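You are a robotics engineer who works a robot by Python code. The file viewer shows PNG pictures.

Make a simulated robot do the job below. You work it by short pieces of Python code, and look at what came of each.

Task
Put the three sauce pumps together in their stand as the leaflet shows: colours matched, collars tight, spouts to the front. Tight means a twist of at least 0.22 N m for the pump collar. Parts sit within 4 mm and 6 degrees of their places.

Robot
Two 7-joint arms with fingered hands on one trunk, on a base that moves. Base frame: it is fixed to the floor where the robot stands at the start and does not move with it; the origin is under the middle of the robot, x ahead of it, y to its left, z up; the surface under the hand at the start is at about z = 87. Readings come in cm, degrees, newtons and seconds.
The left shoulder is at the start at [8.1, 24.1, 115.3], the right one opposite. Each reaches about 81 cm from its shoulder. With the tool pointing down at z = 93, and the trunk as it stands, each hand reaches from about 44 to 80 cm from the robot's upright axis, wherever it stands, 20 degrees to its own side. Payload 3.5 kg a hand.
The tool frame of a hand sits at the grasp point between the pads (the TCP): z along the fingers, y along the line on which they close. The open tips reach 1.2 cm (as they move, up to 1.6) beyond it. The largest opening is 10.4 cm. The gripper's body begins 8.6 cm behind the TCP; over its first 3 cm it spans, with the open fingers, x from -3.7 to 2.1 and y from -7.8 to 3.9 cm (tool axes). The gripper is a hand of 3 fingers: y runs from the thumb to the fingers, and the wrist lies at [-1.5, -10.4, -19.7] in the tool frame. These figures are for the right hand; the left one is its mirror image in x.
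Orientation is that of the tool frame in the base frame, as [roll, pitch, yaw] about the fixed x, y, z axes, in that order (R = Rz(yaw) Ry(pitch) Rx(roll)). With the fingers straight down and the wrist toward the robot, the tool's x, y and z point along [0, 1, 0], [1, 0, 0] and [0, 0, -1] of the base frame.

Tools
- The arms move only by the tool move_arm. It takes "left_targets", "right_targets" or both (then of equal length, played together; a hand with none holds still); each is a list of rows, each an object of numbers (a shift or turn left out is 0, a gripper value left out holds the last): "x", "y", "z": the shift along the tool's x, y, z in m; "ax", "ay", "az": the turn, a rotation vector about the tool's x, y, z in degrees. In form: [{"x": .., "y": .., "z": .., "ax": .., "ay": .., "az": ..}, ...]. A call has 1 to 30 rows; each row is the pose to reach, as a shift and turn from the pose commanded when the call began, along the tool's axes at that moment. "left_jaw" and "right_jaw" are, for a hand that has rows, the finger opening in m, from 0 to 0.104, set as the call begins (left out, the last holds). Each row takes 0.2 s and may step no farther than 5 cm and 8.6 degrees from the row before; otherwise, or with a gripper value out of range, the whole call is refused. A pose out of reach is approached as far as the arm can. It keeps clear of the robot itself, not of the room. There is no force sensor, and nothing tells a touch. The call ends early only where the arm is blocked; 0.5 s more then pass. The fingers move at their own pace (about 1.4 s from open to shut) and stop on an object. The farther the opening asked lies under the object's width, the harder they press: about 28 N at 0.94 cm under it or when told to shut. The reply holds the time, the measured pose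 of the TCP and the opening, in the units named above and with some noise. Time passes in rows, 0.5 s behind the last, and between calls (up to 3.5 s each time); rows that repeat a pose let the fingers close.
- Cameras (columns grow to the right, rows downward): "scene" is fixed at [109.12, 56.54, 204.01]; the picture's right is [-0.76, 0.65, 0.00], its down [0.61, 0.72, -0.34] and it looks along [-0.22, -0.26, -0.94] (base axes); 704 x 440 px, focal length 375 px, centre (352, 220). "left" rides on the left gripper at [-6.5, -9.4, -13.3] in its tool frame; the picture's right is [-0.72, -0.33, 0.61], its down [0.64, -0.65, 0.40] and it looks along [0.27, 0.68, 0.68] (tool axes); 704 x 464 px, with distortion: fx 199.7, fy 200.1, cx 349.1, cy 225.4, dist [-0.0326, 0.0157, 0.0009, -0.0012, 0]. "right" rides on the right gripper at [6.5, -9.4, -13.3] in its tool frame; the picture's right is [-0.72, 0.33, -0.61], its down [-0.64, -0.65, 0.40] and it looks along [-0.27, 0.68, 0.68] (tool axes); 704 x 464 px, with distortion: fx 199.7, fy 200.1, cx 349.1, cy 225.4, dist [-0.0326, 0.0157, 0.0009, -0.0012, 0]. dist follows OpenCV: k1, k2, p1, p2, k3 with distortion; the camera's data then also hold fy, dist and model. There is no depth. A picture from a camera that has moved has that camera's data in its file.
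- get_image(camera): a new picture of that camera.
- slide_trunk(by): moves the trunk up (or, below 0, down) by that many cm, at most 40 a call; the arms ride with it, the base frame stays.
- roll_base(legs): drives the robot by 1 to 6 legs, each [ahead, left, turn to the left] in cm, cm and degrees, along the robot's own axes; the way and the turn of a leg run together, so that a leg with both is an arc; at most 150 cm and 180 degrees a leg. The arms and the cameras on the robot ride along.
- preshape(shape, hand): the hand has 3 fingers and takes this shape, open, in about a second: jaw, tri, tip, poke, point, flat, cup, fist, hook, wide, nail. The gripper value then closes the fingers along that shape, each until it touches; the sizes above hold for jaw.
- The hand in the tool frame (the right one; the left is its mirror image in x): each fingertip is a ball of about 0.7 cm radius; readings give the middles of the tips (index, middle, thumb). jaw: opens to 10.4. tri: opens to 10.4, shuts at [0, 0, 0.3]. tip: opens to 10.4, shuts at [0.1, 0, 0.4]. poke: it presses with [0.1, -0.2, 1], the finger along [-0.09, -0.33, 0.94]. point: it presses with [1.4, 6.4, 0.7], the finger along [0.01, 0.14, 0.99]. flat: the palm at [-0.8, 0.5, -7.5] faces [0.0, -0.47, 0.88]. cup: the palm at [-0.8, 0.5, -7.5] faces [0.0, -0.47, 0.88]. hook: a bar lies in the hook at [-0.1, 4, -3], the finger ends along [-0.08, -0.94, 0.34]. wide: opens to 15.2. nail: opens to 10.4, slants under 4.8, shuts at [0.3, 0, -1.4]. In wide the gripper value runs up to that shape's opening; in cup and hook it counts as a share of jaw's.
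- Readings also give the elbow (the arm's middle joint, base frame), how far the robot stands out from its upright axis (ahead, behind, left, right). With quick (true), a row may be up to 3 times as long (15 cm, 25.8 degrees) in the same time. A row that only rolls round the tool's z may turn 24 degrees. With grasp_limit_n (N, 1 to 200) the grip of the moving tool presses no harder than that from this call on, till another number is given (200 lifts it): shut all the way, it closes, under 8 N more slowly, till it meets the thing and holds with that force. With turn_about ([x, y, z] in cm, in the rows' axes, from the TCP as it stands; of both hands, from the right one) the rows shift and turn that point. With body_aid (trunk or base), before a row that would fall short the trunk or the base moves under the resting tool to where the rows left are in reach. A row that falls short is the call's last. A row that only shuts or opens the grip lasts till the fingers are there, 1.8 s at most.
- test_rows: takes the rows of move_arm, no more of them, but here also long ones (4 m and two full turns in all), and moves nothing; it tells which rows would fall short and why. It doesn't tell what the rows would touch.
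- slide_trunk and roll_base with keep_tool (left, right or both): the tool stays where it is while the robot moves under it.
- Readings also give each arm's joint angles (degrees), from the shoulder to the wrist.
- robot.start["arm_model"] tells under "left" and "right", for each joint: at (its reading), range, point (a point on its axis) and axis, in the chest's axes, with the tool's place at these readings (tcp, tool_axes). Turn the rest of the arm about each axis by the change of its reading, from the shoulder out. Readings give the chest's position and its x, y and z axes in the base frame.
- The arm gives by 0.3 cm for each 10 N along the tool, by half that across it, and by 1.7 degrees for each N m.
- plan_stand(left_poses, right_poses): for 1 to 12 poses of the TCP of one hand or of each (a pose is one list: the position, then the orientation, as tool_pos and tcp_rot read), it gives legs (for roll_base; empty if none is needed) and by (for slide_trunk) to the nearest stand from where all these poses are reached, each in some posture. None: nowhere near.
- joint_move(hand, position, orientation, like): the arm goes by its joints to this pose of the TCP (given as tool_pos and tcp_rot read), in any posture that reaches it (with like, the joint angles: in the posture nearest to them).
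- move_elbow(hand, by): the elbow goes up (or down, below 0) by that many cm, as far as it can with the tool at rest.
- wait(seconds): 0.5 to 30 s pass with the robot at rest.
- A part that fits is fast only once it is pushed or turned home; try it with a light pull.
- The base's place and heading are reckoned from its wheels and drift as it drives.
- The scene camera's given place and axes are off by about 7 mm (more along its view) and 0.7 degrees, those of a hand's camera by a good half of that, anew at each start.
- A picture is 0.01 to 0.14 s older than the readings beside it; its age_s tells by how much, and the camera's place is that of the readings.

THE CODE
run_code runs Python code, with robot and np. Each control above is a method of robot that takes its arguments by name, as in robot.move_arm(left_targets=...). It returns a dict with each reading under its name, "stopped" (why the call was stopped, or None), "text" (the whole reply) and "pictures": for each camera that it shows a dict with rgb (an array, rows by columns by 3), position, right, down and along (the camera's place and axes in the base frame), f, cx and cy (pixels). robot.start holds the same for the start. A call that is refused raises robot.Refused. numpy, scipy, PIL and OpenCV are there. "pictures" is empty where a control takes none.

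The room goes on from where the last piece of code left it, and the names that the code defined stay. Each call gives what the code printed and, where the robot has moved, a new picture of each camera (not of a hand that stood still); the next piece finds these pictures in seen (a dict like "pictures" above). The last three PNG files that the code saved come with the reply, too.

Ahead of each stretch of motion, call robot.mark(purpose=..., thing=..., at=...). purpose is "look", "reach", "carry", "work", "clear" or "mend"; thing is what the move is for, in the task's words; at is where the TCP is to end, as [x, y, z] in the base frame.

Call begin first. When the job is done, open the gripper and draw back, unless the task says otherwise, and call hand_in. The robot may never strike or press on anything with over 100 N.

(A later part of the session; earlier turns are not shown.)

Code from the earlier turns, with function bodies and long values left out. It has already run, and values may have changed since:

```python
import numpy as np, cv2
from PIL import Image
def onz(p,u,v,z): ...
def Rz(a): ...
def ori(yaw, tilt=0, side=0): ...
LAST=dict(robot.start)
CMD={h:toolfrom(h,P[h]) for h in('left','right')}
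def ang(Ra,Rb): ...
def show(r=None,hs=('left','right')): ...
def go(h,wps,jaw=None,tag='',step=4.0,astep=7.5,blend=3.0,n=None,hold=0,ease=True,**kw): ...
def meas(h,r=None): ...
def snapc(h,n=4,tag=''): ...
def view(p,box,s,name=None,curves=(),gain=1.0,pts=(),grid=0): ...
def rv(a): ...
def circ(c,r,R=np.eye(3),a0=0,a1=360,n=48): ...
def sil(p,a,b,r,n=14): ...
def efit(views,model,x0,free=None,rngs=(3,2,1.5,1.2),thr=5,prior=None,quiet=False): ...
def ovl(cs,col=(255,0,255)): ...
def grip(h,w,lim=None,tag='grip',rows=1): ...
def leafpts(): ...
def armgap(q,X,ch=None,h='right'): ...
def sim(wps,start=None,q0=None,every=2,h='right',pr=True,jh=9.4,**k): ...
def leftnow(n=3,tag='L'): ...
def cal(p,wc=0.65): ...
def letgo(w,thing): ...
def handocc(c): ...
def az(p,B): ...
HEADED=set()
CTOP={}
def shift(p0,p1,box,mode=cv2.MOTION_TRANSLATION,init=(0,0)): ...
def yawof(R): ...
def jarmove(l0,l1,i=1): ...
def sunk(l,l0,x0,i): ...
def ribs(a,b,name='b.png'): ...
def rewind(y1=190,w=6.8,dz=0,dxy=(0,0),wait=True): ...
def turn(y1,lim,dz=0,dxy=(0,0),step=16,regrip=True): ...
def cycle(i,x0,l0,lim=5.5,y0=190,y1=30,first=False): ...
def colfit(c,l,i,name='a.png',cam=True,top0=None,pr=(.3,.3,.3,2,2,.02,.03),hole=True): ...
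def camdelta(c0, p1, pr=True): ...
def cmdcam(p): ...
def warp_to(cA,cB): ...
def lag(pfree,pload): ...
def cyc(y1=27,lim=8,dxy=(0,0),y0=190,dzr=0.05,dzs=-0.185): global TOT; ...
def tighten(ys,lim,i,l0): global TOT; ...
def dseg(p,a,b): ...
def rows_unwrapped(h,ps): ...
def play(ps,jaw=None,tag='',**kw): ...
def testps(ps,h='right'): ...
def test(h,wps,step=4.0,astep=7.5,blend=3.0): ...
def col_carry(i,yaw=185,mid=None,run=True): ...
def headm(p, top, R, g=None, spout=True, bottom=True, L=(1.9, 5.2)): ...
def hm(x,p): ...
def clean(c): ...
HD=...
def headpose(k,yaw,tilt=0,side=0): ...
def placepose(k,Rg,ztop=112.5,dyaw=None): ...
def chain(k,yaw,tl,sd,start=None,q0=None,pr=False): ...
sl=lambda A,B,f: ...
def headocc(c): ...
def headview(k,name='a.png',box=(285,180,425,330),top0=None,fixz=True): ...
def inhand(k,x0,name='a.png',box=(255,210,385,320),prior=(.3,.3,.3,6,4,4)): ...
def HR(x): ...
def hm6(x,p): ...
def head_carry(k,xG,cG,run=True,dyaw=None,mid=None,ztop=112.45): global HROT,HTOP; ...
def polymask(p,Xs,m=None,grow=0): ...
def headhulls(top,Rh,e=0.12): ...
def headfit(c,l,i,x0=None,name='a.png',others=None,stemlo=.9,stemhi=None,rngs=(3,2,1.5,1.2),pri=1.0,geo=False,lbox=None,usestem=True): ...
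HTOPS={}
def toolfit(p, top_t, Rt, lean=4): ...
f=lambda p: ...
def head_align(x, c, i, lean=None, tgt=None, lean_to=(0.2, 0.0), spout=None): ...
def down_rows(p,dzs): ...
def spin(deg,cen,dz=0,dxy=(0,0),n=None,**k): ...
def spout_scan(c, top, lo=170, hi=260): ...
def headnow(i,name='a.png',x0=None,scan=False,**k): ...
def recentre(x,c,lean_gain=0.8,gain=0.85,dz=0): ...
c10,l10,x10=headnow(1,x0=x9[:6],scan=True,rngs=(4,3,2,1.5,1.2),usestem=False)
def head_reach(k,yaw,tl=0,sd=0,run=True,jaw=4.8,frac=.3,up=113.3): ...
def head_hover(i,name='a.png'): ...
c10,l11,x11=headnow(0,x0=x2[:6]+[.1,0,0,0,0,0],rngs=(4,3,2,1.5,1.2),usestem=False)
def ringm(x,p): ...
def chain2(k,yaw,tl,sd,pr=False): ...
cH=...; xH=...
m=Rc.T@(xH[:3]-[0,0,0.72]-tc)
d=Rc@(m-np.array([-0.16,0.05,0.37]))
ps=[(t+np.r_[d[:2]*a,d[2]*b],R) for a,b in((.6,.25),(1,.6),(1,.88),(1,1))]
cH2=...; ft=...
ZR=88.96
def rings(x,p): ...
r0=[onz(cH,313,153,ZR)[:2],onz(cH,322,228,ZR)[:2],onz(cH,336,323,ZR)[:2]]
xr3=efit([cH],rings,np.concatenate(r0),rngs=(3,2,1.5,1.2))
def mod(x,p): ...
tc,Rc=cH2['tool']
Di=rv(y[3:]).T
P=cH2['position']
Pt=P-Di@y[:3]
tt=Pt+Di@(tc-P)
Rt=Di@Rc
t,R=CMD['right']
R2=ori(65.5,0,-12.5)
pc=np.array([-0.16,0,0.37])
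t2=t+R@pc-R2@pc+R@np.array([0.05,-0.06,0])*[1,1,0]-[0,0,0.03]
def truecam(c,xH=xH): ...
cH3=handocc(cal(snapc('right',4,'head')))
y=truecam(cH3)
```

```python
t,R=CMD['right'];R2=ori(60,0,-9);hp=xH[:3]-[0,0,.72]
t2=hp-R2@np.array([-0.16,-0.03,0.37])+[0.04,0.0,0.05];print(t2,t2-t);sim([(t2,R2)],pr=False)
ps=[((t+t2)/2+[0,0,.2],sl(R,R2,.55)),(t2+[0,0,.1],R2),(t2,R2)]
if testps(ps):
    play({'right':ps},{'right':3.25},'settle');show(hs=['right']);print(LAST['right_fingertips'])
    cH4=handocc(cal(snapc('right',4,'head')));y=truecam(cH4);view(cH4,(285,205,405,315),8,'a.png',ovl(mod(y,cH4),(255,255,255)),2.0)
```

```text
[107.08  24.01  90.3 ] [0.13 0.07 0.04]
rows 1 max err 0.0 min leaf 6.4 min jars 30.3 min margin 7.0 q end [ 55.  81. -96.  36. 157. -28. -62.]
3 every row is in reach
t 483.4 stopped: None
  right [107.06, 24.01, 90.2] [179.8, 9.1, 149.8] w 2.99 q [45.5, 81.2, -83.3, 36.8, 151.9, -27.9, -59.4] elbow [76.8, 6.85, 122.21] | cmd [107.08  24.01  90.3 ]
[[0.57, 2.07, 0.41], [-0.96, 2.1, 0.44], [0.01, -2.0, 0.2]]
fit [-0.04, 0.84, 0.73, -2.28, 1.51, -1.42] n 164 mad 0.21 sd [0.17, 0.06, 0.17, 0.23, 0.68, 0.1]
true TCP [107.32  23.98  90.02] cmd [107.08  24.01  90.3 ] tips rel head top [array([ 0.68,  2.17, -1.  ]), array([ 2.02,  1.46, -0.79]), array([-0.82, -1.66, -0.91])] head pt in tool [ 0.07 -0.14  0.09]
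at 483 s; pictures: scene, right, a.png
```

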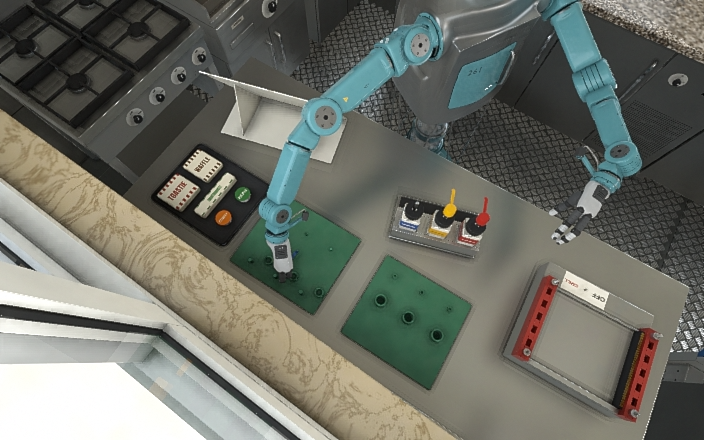

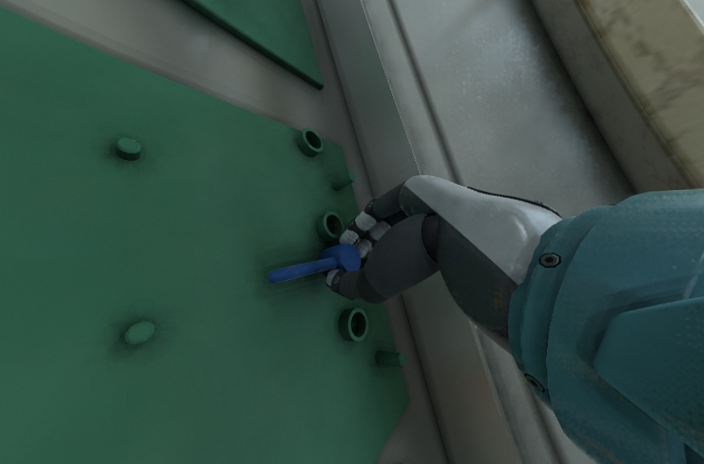

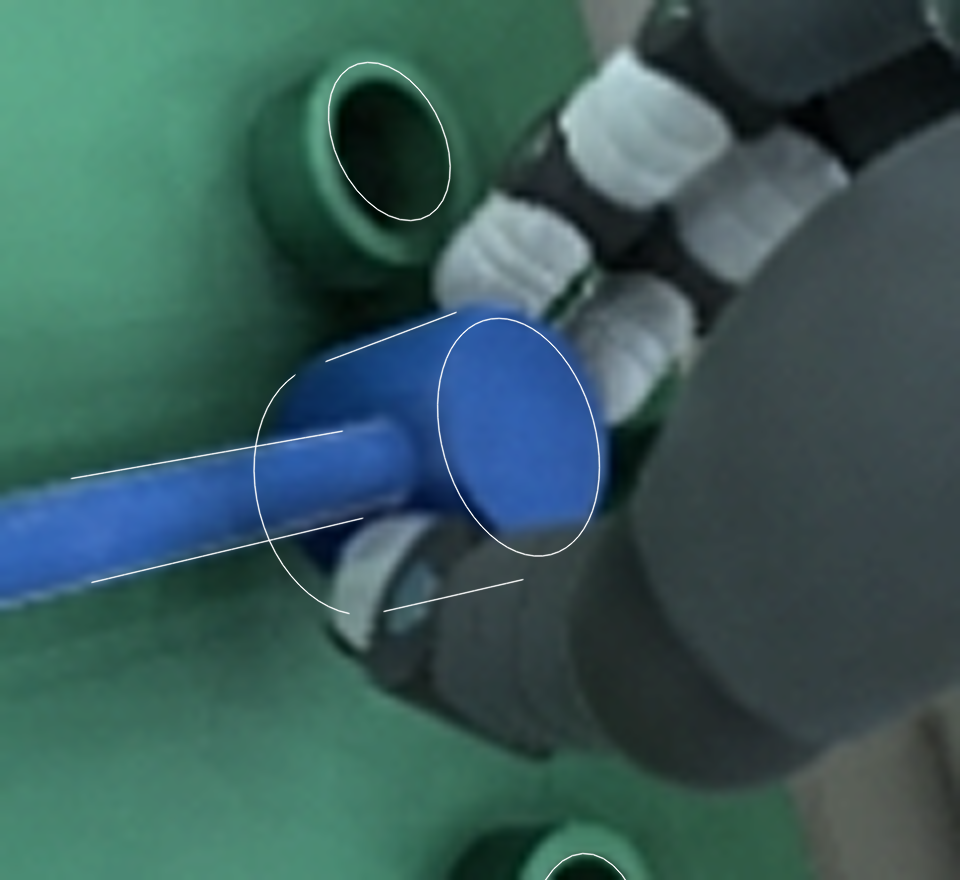

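```python
grip('right',0,15);show(hs=['right']);print(LAST['right_fingertips'])
cG=handocc(cal(snapc('right',6,'head')));t,R=cG['tool']
top0=onz(cG,348.5,258.5,90.63);print(top0,spout_scan(cG,top0))
cG,xG=inhand('blue',np.r_[top0,spout_scan(cG,top0),0.1,0.1],prior=(.3,.3,.01,6,2,2))
```

```text
t 484.3 stopped: None
  right [107.1, 24.01, 90.11] [179.8, 9.1, 149.8] w 2.6 q [45.6, 81.2, -83.5, 36.8, 152.0, -27.9, -59.6] elbow [76.69, 7.21, 122.33] | cmd [107.08  24.01  90.3 ]
[[0.6, 1.88, 0.4], [-1.15, 1.9, 0.25], [0.02, -1.82, 0.15]]
[107.02  24.02  90.63] 199.0
fit [107.47, 24.11, 90.63, 198.05, -0.39, 0.27] n 58 mad 0.15 sd [0.05, 0.05, 0.01, 0.53, 1.41, 1.47]
top in tool [-0.36  0.29 -0.36] spout 198.1 lean [-0.4  0.3]
at 484 s; pictures: scene, right, a.png
```

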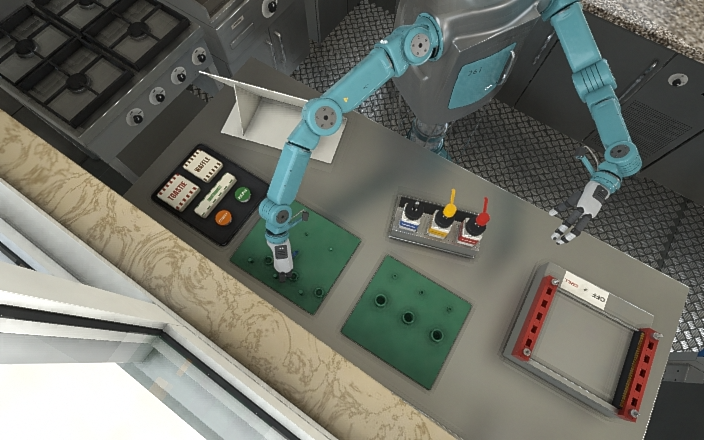

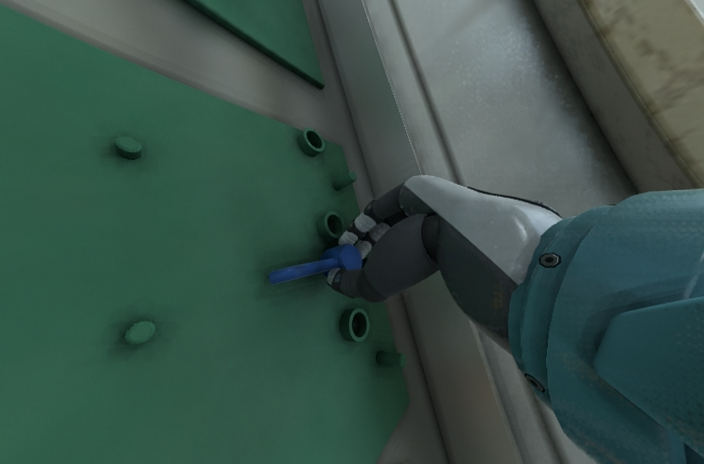

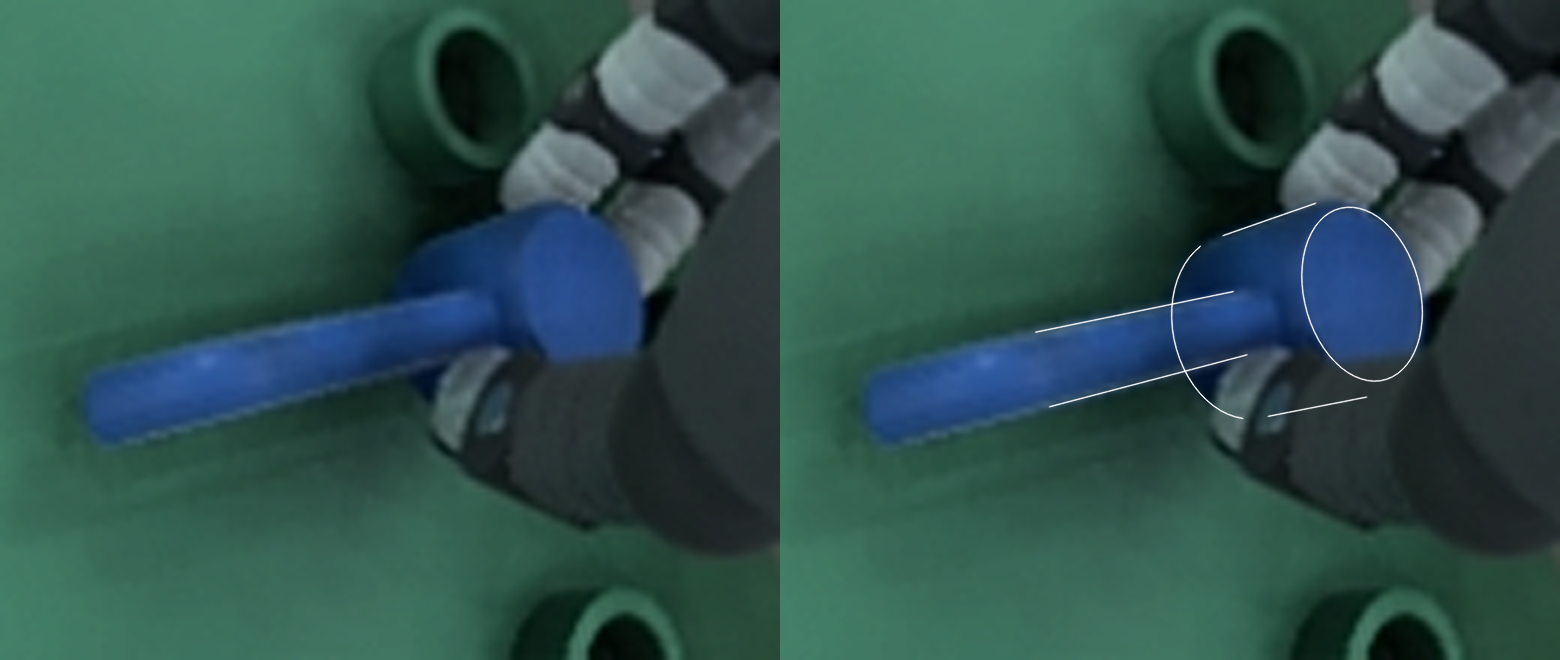

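```python
t,R=cG['tool'];v=(xG[:3]-cG['position']);v/=np.linalg.norm(v);xG2=xG.copy();xG2[:3]-=v*0.25
lpre=leftnow(5)
if head_carry('blue',xG2,cG):
    c,l,xF=head_hover(-1)
```

```text
left drift [ 0.02 -0.04  0.01  0.03  0.01 -0.01] 7
rows 15 max err 0.01 min leaf 6.8 min jars 18.6 min margin 9.0 q end [ 48.  94. -36. 135.  65. -73.  46.]
gaps {1: np.float64(15.1), 0: np.float64(6.1)} 17 [ 68.29  37.9  111.77]
17 every row is in reach
t 488.1 stopped: None
  right [68.08, 37.78, 111.72] [179.7, 9.0, 167.3] w 2.48 q [36.7, 96.6, -26.2, 136.2, 65.2, -70.3, 47.8] elbow [76.92, 2.72, 130.95] | cmd [ 68.29  37.9  111.77]
[[0.6, 1.88, 0.4], [-1.03, 1.83, 0.41], [-0.03, -1.9, 0.26]]
  left drift [ 0.02 -0.03  0.01  0.03  0.01 -0.01] 7
head top [ 68.4   37.99 112.27] spout -144.8 lean [-2.   0.6] | bottom-stem [-0.12 -0.1   0.39] | stem [ 68.61  38.06 109.19] collar [68.5  38.04] others [0.01 0.  ] cam [-0.01 -0.08  0.04  0.03 -0.01 -0.04] geo [ 0.75 -0.    2.69  1.49]
at 488 s; pictures: scene, right, a.png
```

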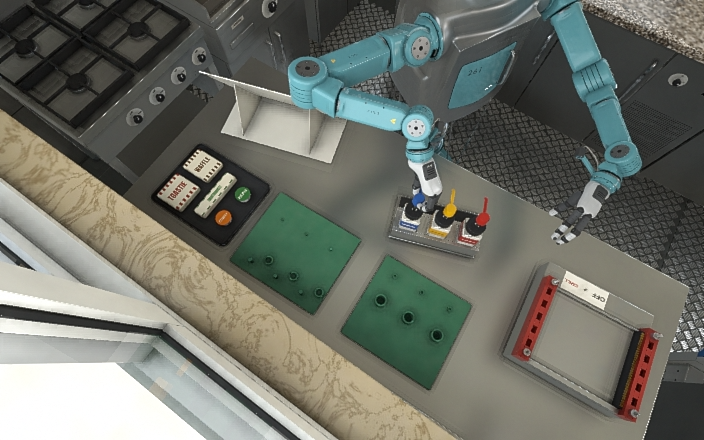

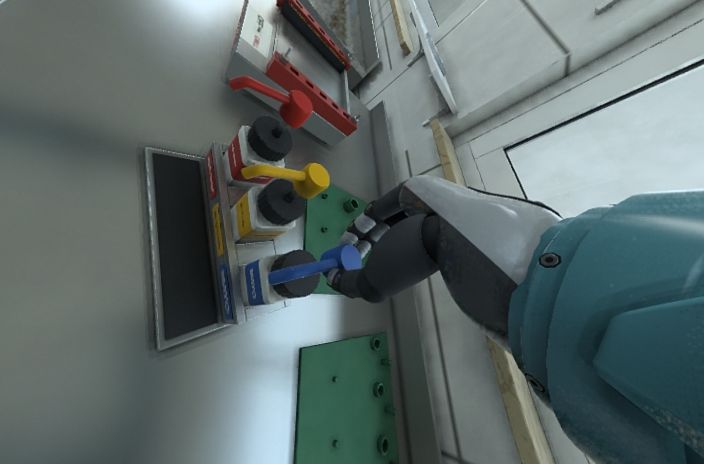

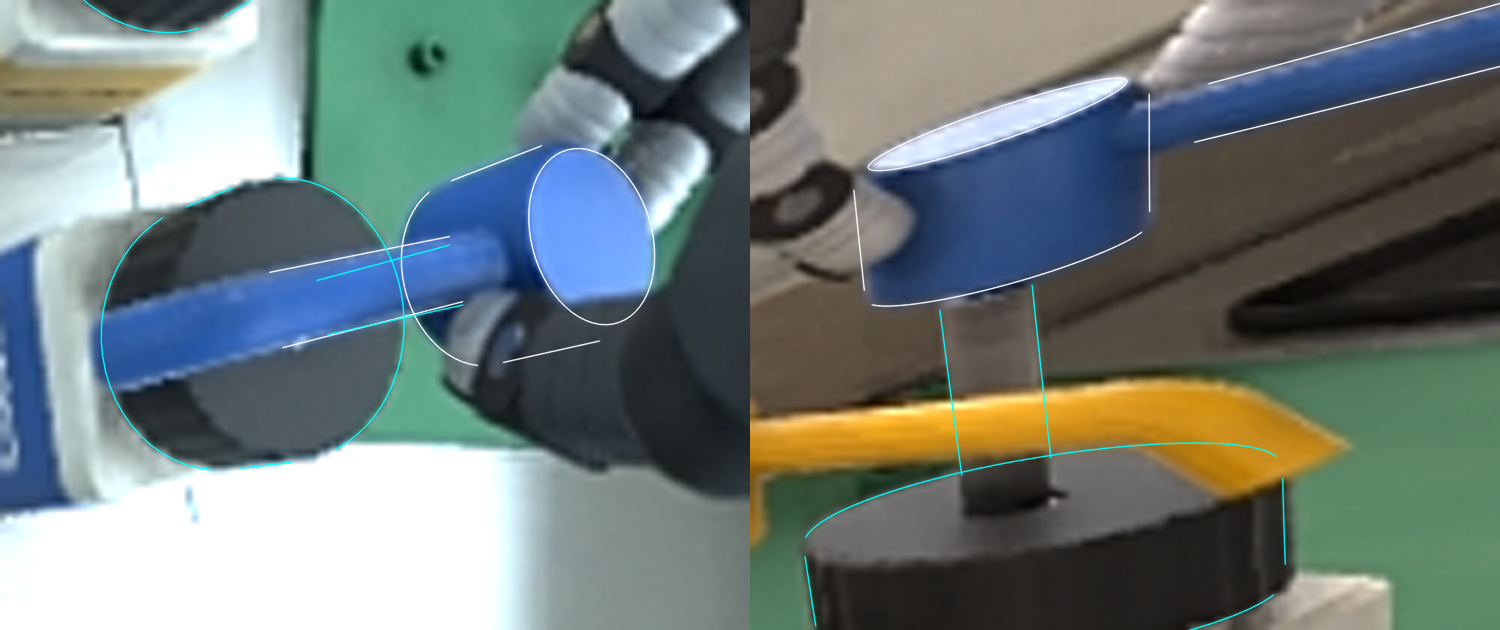

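```python
def cs_m(x,p):
    C=np.r_[x[:2],104.37];a=az(p,C);S=np.r_[x[2:4],109.21]
    return [circ(C,2.62,a0=a+60,a1=a+300,n=50),circ(S-[0,0,.14],.5,a0=a+90,a1=a+270,n=16)]+sil(p,C+(S-C)*.45,S-[0,0,.3],.5,8)
xs_=efit([c10],cs_m,[68.5,38.04,68.55,38.03],rngs=(4,3,2,1.5,1.2));print('stem-collar',xs_[2:]-xs_[:2])
A=view(c10,(185,300,295,400),7,None,ovl(cs_m(xs_,c10),(255,255,255)),2.0)
xl=efit([lpre],lambda x,p:sil(p,np.r_[x,107.6],np.r_[x,108.95],.5,10),[68.55,38.03],prior=(.1,.1));print('lateral in left cam',xl@[.483,.876],xF[6:8]@[.483,.876],'head bottom',(xF[:3]-HR(xF)[:,2]*2.72)[:2]@[.483,.876])
B=view(lpre,(570,110,680,210),7,None,ovl(sil(lpre,np.r_[xl,107.6],np.r_[xl,108.95],.5,10),(255,255,255)),1.5)
Image.fromarray(np.hstack([A,B])).save('a.png')
```

```text
fit [68.51, 37.95, 68.6, 37.94] n 71 mad 0.28 sd [0.01, 0.01, 0.02, 0.02]
stem-collar [ 0.09 -0.01]
fit [68.56, 38.09] n 21 mad 0.2 sd [0.1, 0.06]
lateral in left cam 66.47996255003513 66.48374689851035 head bottom 66.33389608182614
at 488 s; pictures: a.png
```

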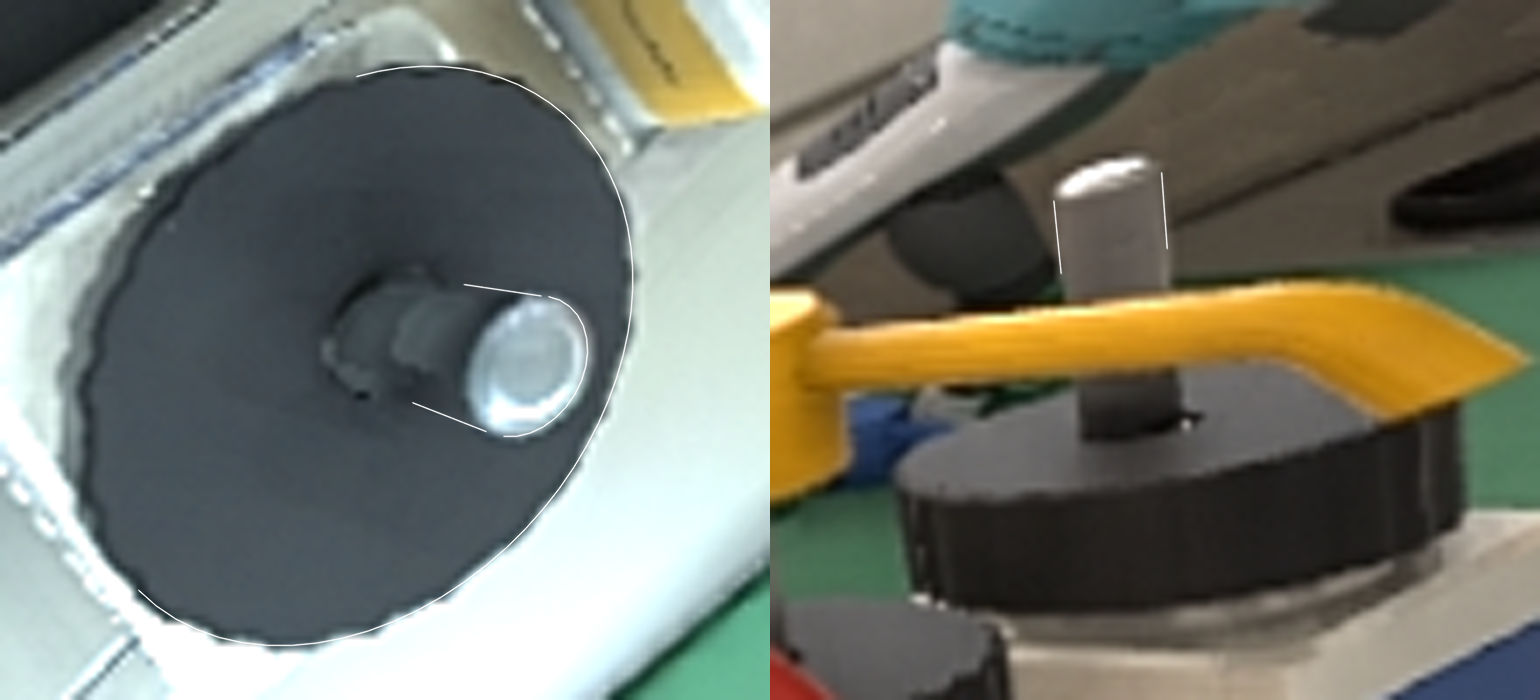

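```python
p=head_align(xF,c,-1,lean=(-1.7,0.8),tgt=(68.60,38.06),lean_to=(0,0));print(p[0]-CMD['right'][0],ang(p[1],CMD['right'][1]))
tc,Rc=c['tool'];HTOP=Rc.T@(xF[:3]-(tc-xF[12:15]));HROT=Rc.T@HR(xF);print(HTOP);Z0=p[0][2];TOP0=xF[2]
ps=down_rows(p,[.03,.12,.35,.7,1.15,1.5,1.65])
if testps(ps+[(ps[-1][0]-[0,0,.85],ps[-1][1])]):
    play({'right':ps},tag='headOn');show(hs=['right']);print(LAST['right_fingertips'])
    c1,l1,x1=headnow(-1,x0=np.r_[68.58,38.05,111.23,215.4,.1,.1],usestem=False)
```

```text
[0.17 0.07 0.01] 1.901970290707955
[-0.23  0.09 -0.54]
8 every row is in reach
t 490.0 stopped: None
  right [68.43, 37.92, 110.49] [179.0, 7.0, 167.7] w 2.59 q [36.1, 99.2, -30.3, 135.4, 64.0, -63.3, 48.8] elbow [76.51, 2.1, 131.5] | cmd [ 68.46  37.97 110.13]
[[0.5, 1.97, 0.32], [-1.04, 1.85, 0.33], [-0.03, -1.9, 0.26]]
  left drift [-0.03 -0.08  0.05  0.01  0.03 -0.  ] 7
head top [ 68.68  38.11 111.18] spout 214.8 lean [-0.4 -0.4] | bottom-stem [ 0.11  0.16 -0.73] | stem [ 68.59  37.96 109.19] collar [68.52 38.03] others [0.04 0.01] cam [-0.04 -0.12 -0.23  0.01  0.   -0.07] geo [ 0.75 -0.    2.72  1.49]
   TCP read-cmd [-0.03 -0.05  0.36] top in tool [-0.28  0.08 -0.67]
at 490 s; pictures: scene, right, a.png
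```

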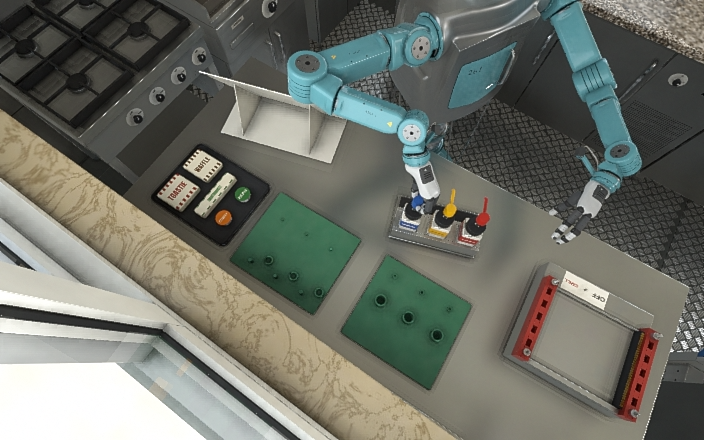

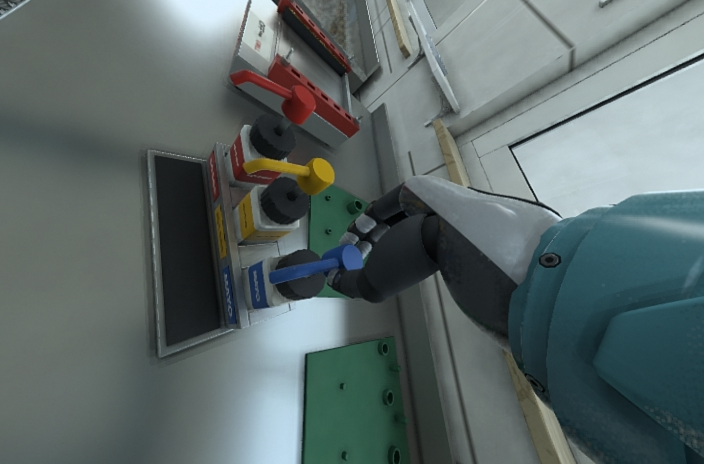

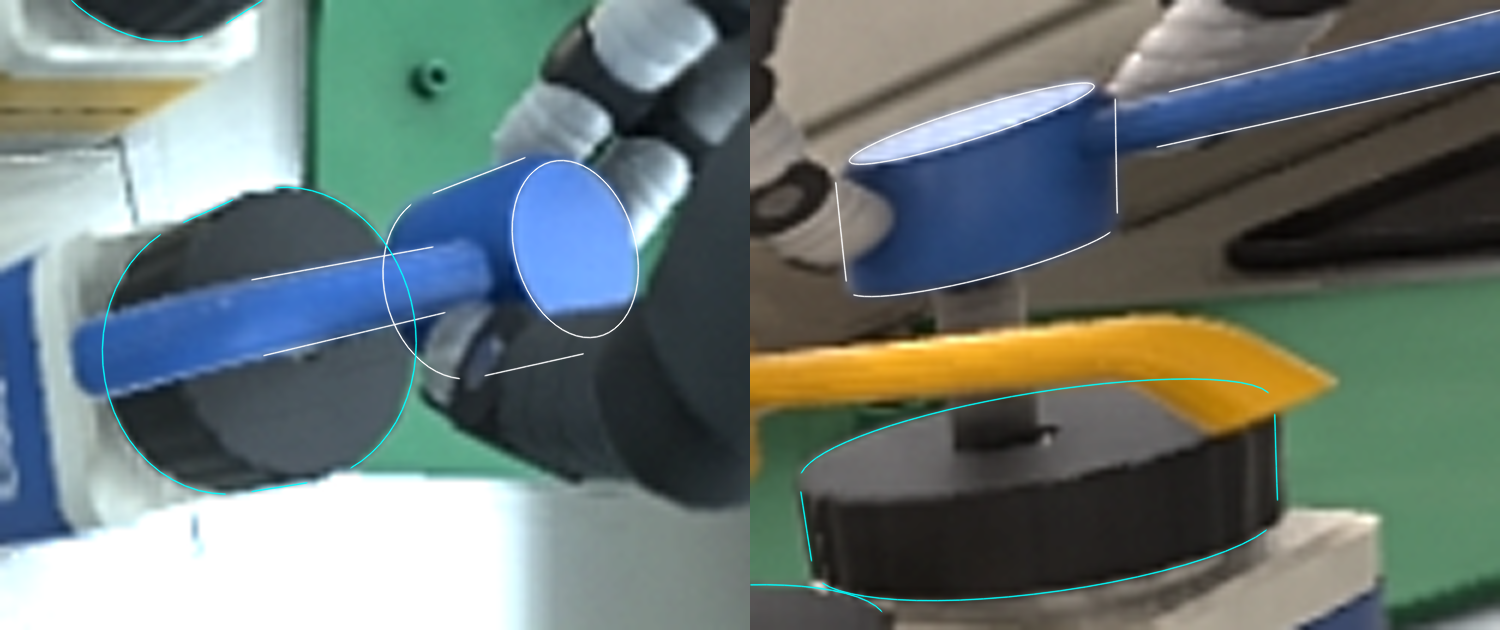

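```python
robot.mark(purpose='work',thing='blue pump head',at=[float(a) for a in CMD['right'][0]-[0,0,.9]])
t,R=CMD['right']
play({'right':[(t+np.array([-0.06,-0.07,-0.9])*f,R) for f in(.2,.55,.85,1)]},{'right':0},'pushHead',grasp_limit_n=21)
print(LAST['right_tool_pos'],LAST['right_tcp_rot'],LAST['right_grip_width'],LAST['right_fingertips'])
dz=meas('right')[0][2]-110.49
c2,l2,x2=headnow(-1,x0=np.r_[68.6,38.07,111.18+dz+.1,215,.1,.1],usestem=False,rngs=(5,4,3,2,1.5,1.2));print(jarmove(l1,l2,-1))
```

```text
[68.46, 37.92, 109.88] [178.9, 7.2, 167.6] 2.44 [[0.78, 1.88, 0.42], [-1.04, 1.85, 0.33], [0.04, -1.7, 0.21]]
  left drift [-0.07 -0.09  0.09  0.02  0.01 -0.02] 7
head top [ 68.63  38.17 110.7 ] spout 216.2 lean [-1.1  1. ] | bottom-stem [ 0.09  0.17 -1.2 ] | stem [ 68.59  37.96 109.19] collar [68.53 38.02] others [ 0.04 -0.  ] cam [-0.08 -0.14 -0.51 -0.03 -0.   -0.04] geo [ 0.75 -0.    2.72  1.49]
   TCP read-cmd [0.06 0.02 0.65] top in tool [-0.24  0.17 -0.7 ]
{'jar': array([-0.89,  0.31]), 'stand': array([-0.4 , -0.02]), 'standR': array([-0.74,  0.17]), 'bg': array([-0.06,  0.21])}
at 491 s; pictures: scene, right, a.png
```

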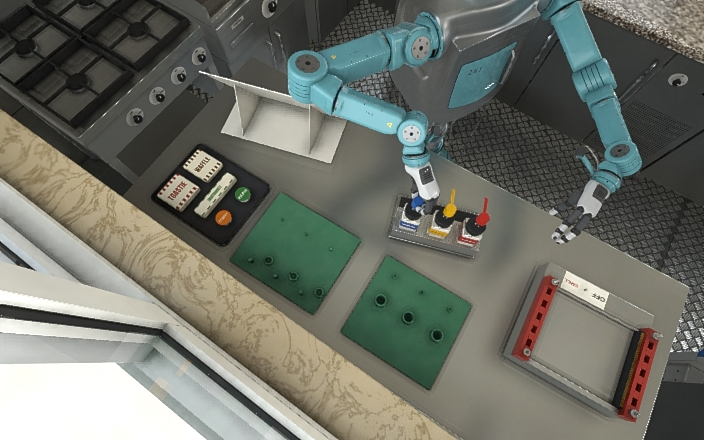

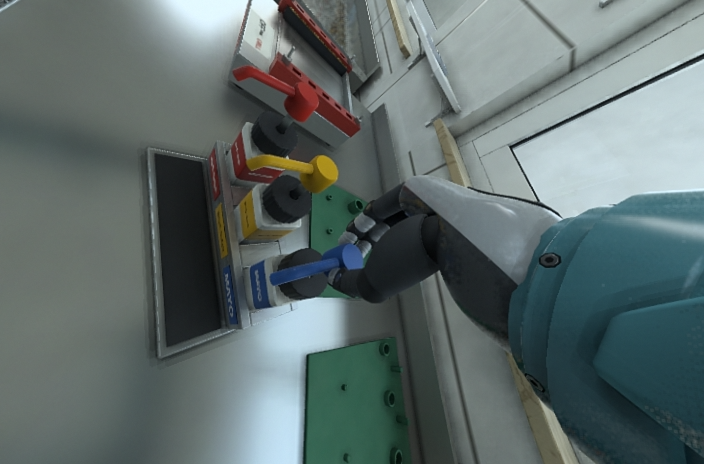

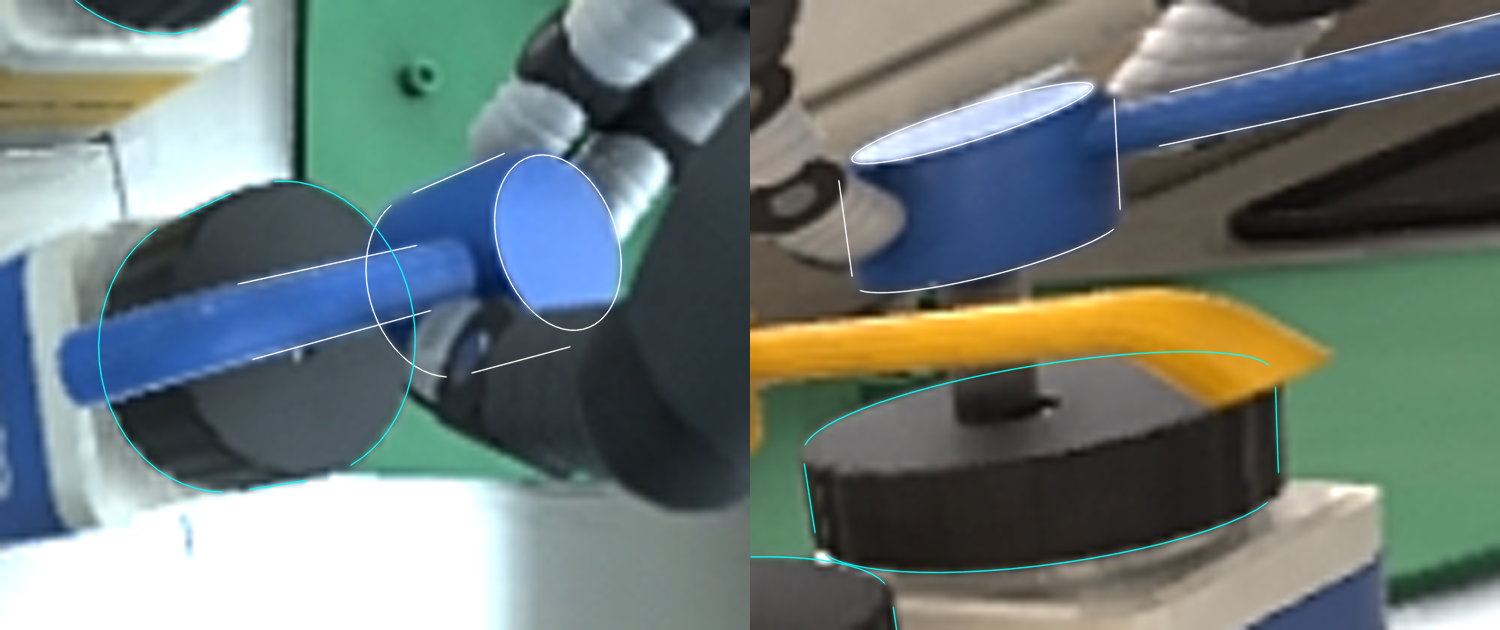

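```python
t,R=CMD['right'];play({'right':[(t+np.array([-0.03,0.0,0.64])*f,R) for f in(.5,1)]},{'right':0},'unload',grasp_limit_n=10)
letgo(5.2,'blue pump head');print(LAST['right_fingertips'])
c12,l12,x12=headnow(-1,x0=x2[:6]+[-.05,-.08,0,0,0,0],rngs=(4,3,2,1.5,1.2),usestem=False);print(jarmove(l1,l12,-1))
```

```text
[[0.61, 3.27, 0.43], [-1.2, 3.19, 0.4], [0.0, -3.36, 0.31]]
  left drift [ 0.02 -0.04  0.02  0.03  0.02 -0.01] 7
head top [ 68.35  38.05 110.7 ] spout 215.9 lean [-2.6  0. ] | bottom-stem [-0.13  0.09 -1.21] | stem [ 68.59  37.96 109.19] collar [68.5  38.01] others [0.01 0.  ] cam [-0.07 -0.08 -0.01  0.03  0.01 -0.04] geo [ 0.75 -0.    2.72  1.49]
   TCP read-cmd [0.14 0.08 0.  ] top in tool [ 0.03  0.04 -0.82]
{'jar': array([ 1.27, -0.04]), 'stand': array([0.78, 0.43]), 'standR': array([1.32, 0.13]), 'bg': array([ 0.11, -0.06])}
at 493 s; pictures: scene, right, a.png
```

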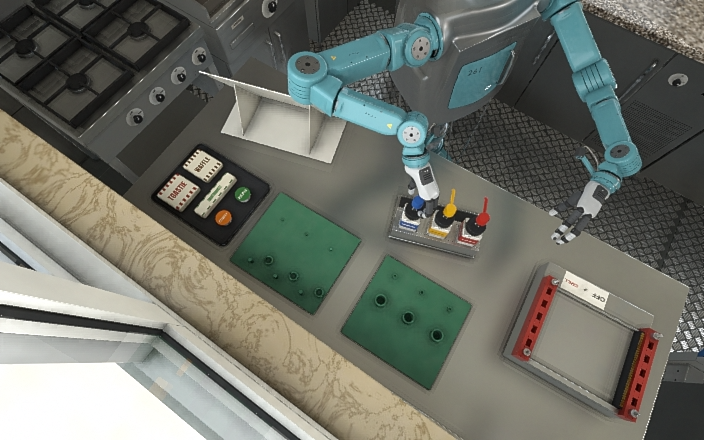

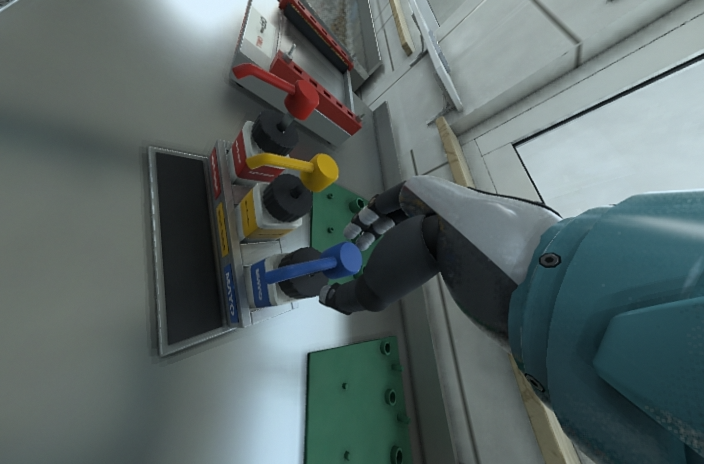

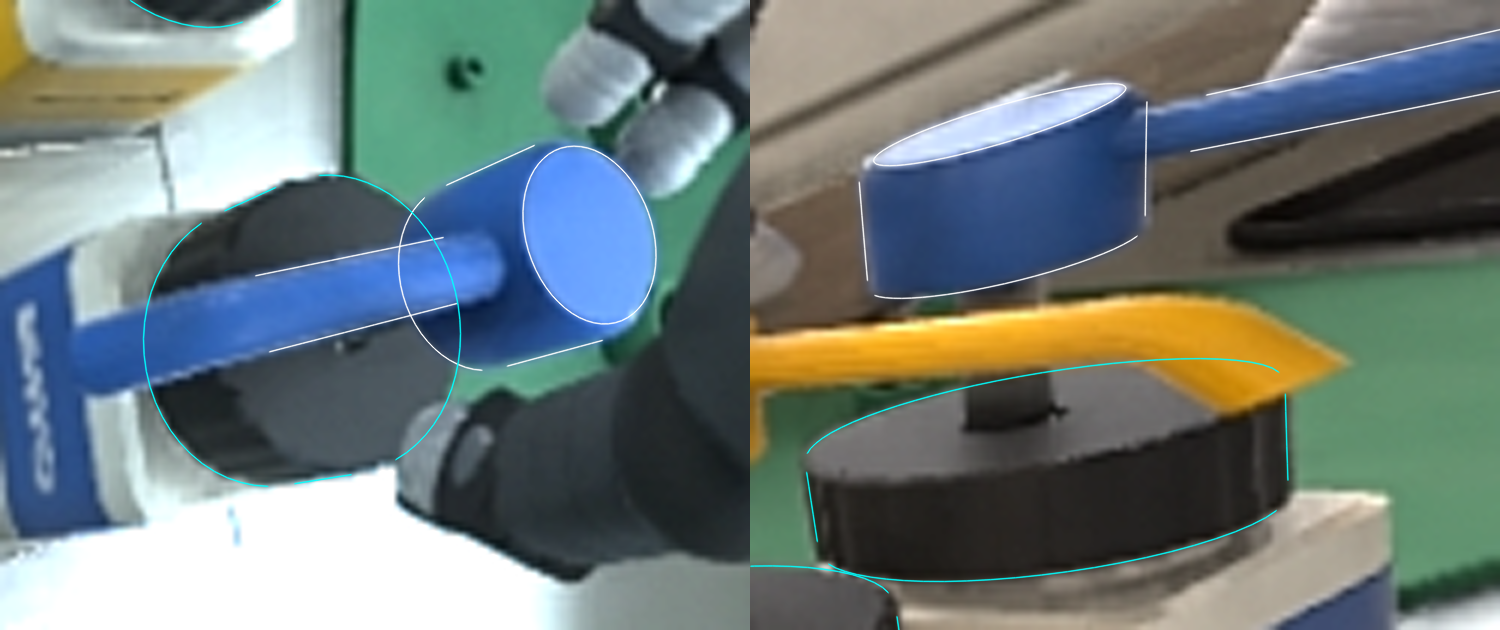

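```python
HEADED.add(-1);HTOPS[-1]=x12[:6].copy();CTOP[-1]=np.r_[x12[8:10],104.37]
t,R=CMD['right'];e=t+[6,-5,12];w=[(t+[0,0,5],R),(e,ori(72,0,-3))]
sim(w,blend=2,jh=16.9,pr=False)
if test('right',w,blend=2):
    robot.mark(purpose='clear',thing='sauce pumps',at=[float(a) for a in e])
    go('right',w,jaw=7.5,tag='drawback',blend=2,hold=1);show()
    cF=cal(snapc('right',6,'final'));lF=leftnow(6);sF=snapc('scene',6)
    print('heads moved (px, left cam):',shift(l10,lF,(488,184,580,222))[0],shift(l11,lF,(590,165,660,185))[0],shift(l12,lF,(596,105,700,150))[0])
    Image.fromarray(view(lF,(440,70,704,440),3,None,[],1.3)).save('a.png');Image.fromarray(view(cF,(120,70,400,350),4,None,[],1.6)).save('b.png');Image.fromarray(view(sF,(370,170,510,275),9,None,[],1.3)).save('c.png')
```

```text
rows 5 max err 0.01 min leaf 12.2 min jars 17.3 min margin 9.0 q end [ 51. 117. -30. 124.  97. -63.  29.]
5 every row is in reach
t 494.8 stopped: None
  left [46.58, 65.99, 112.95] [146.4, 17.0, 107.1] w 10.38 q [73.4, -1.0, -49.2, 48.5, 91.7, -44.2, -29.4] elbow [7.96, 43.79, 118.36] | cmd [ 46.5  66.  113. ]
  right [74.6, 32.95, 121.73] [179.7, 2.8, 162.3] w 7.58 q [52.8, 116.4, -31.3, 124.3, 96.3, -63.5, 28.1] elbow [72.87, -4.9, 137.63] | cmd [ 74.37  32.9  121.87]
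  left drift [ 0.03 -0.03  0.    0.03  0.02 -0.  ] 7
heads moved (px, left cam): [ 0.19 -0.  ] [ 0.66 -0.18] [ 0.27 -0.08]
at 495 s; pictures: scene, right, a.png, b.png, c.png
```

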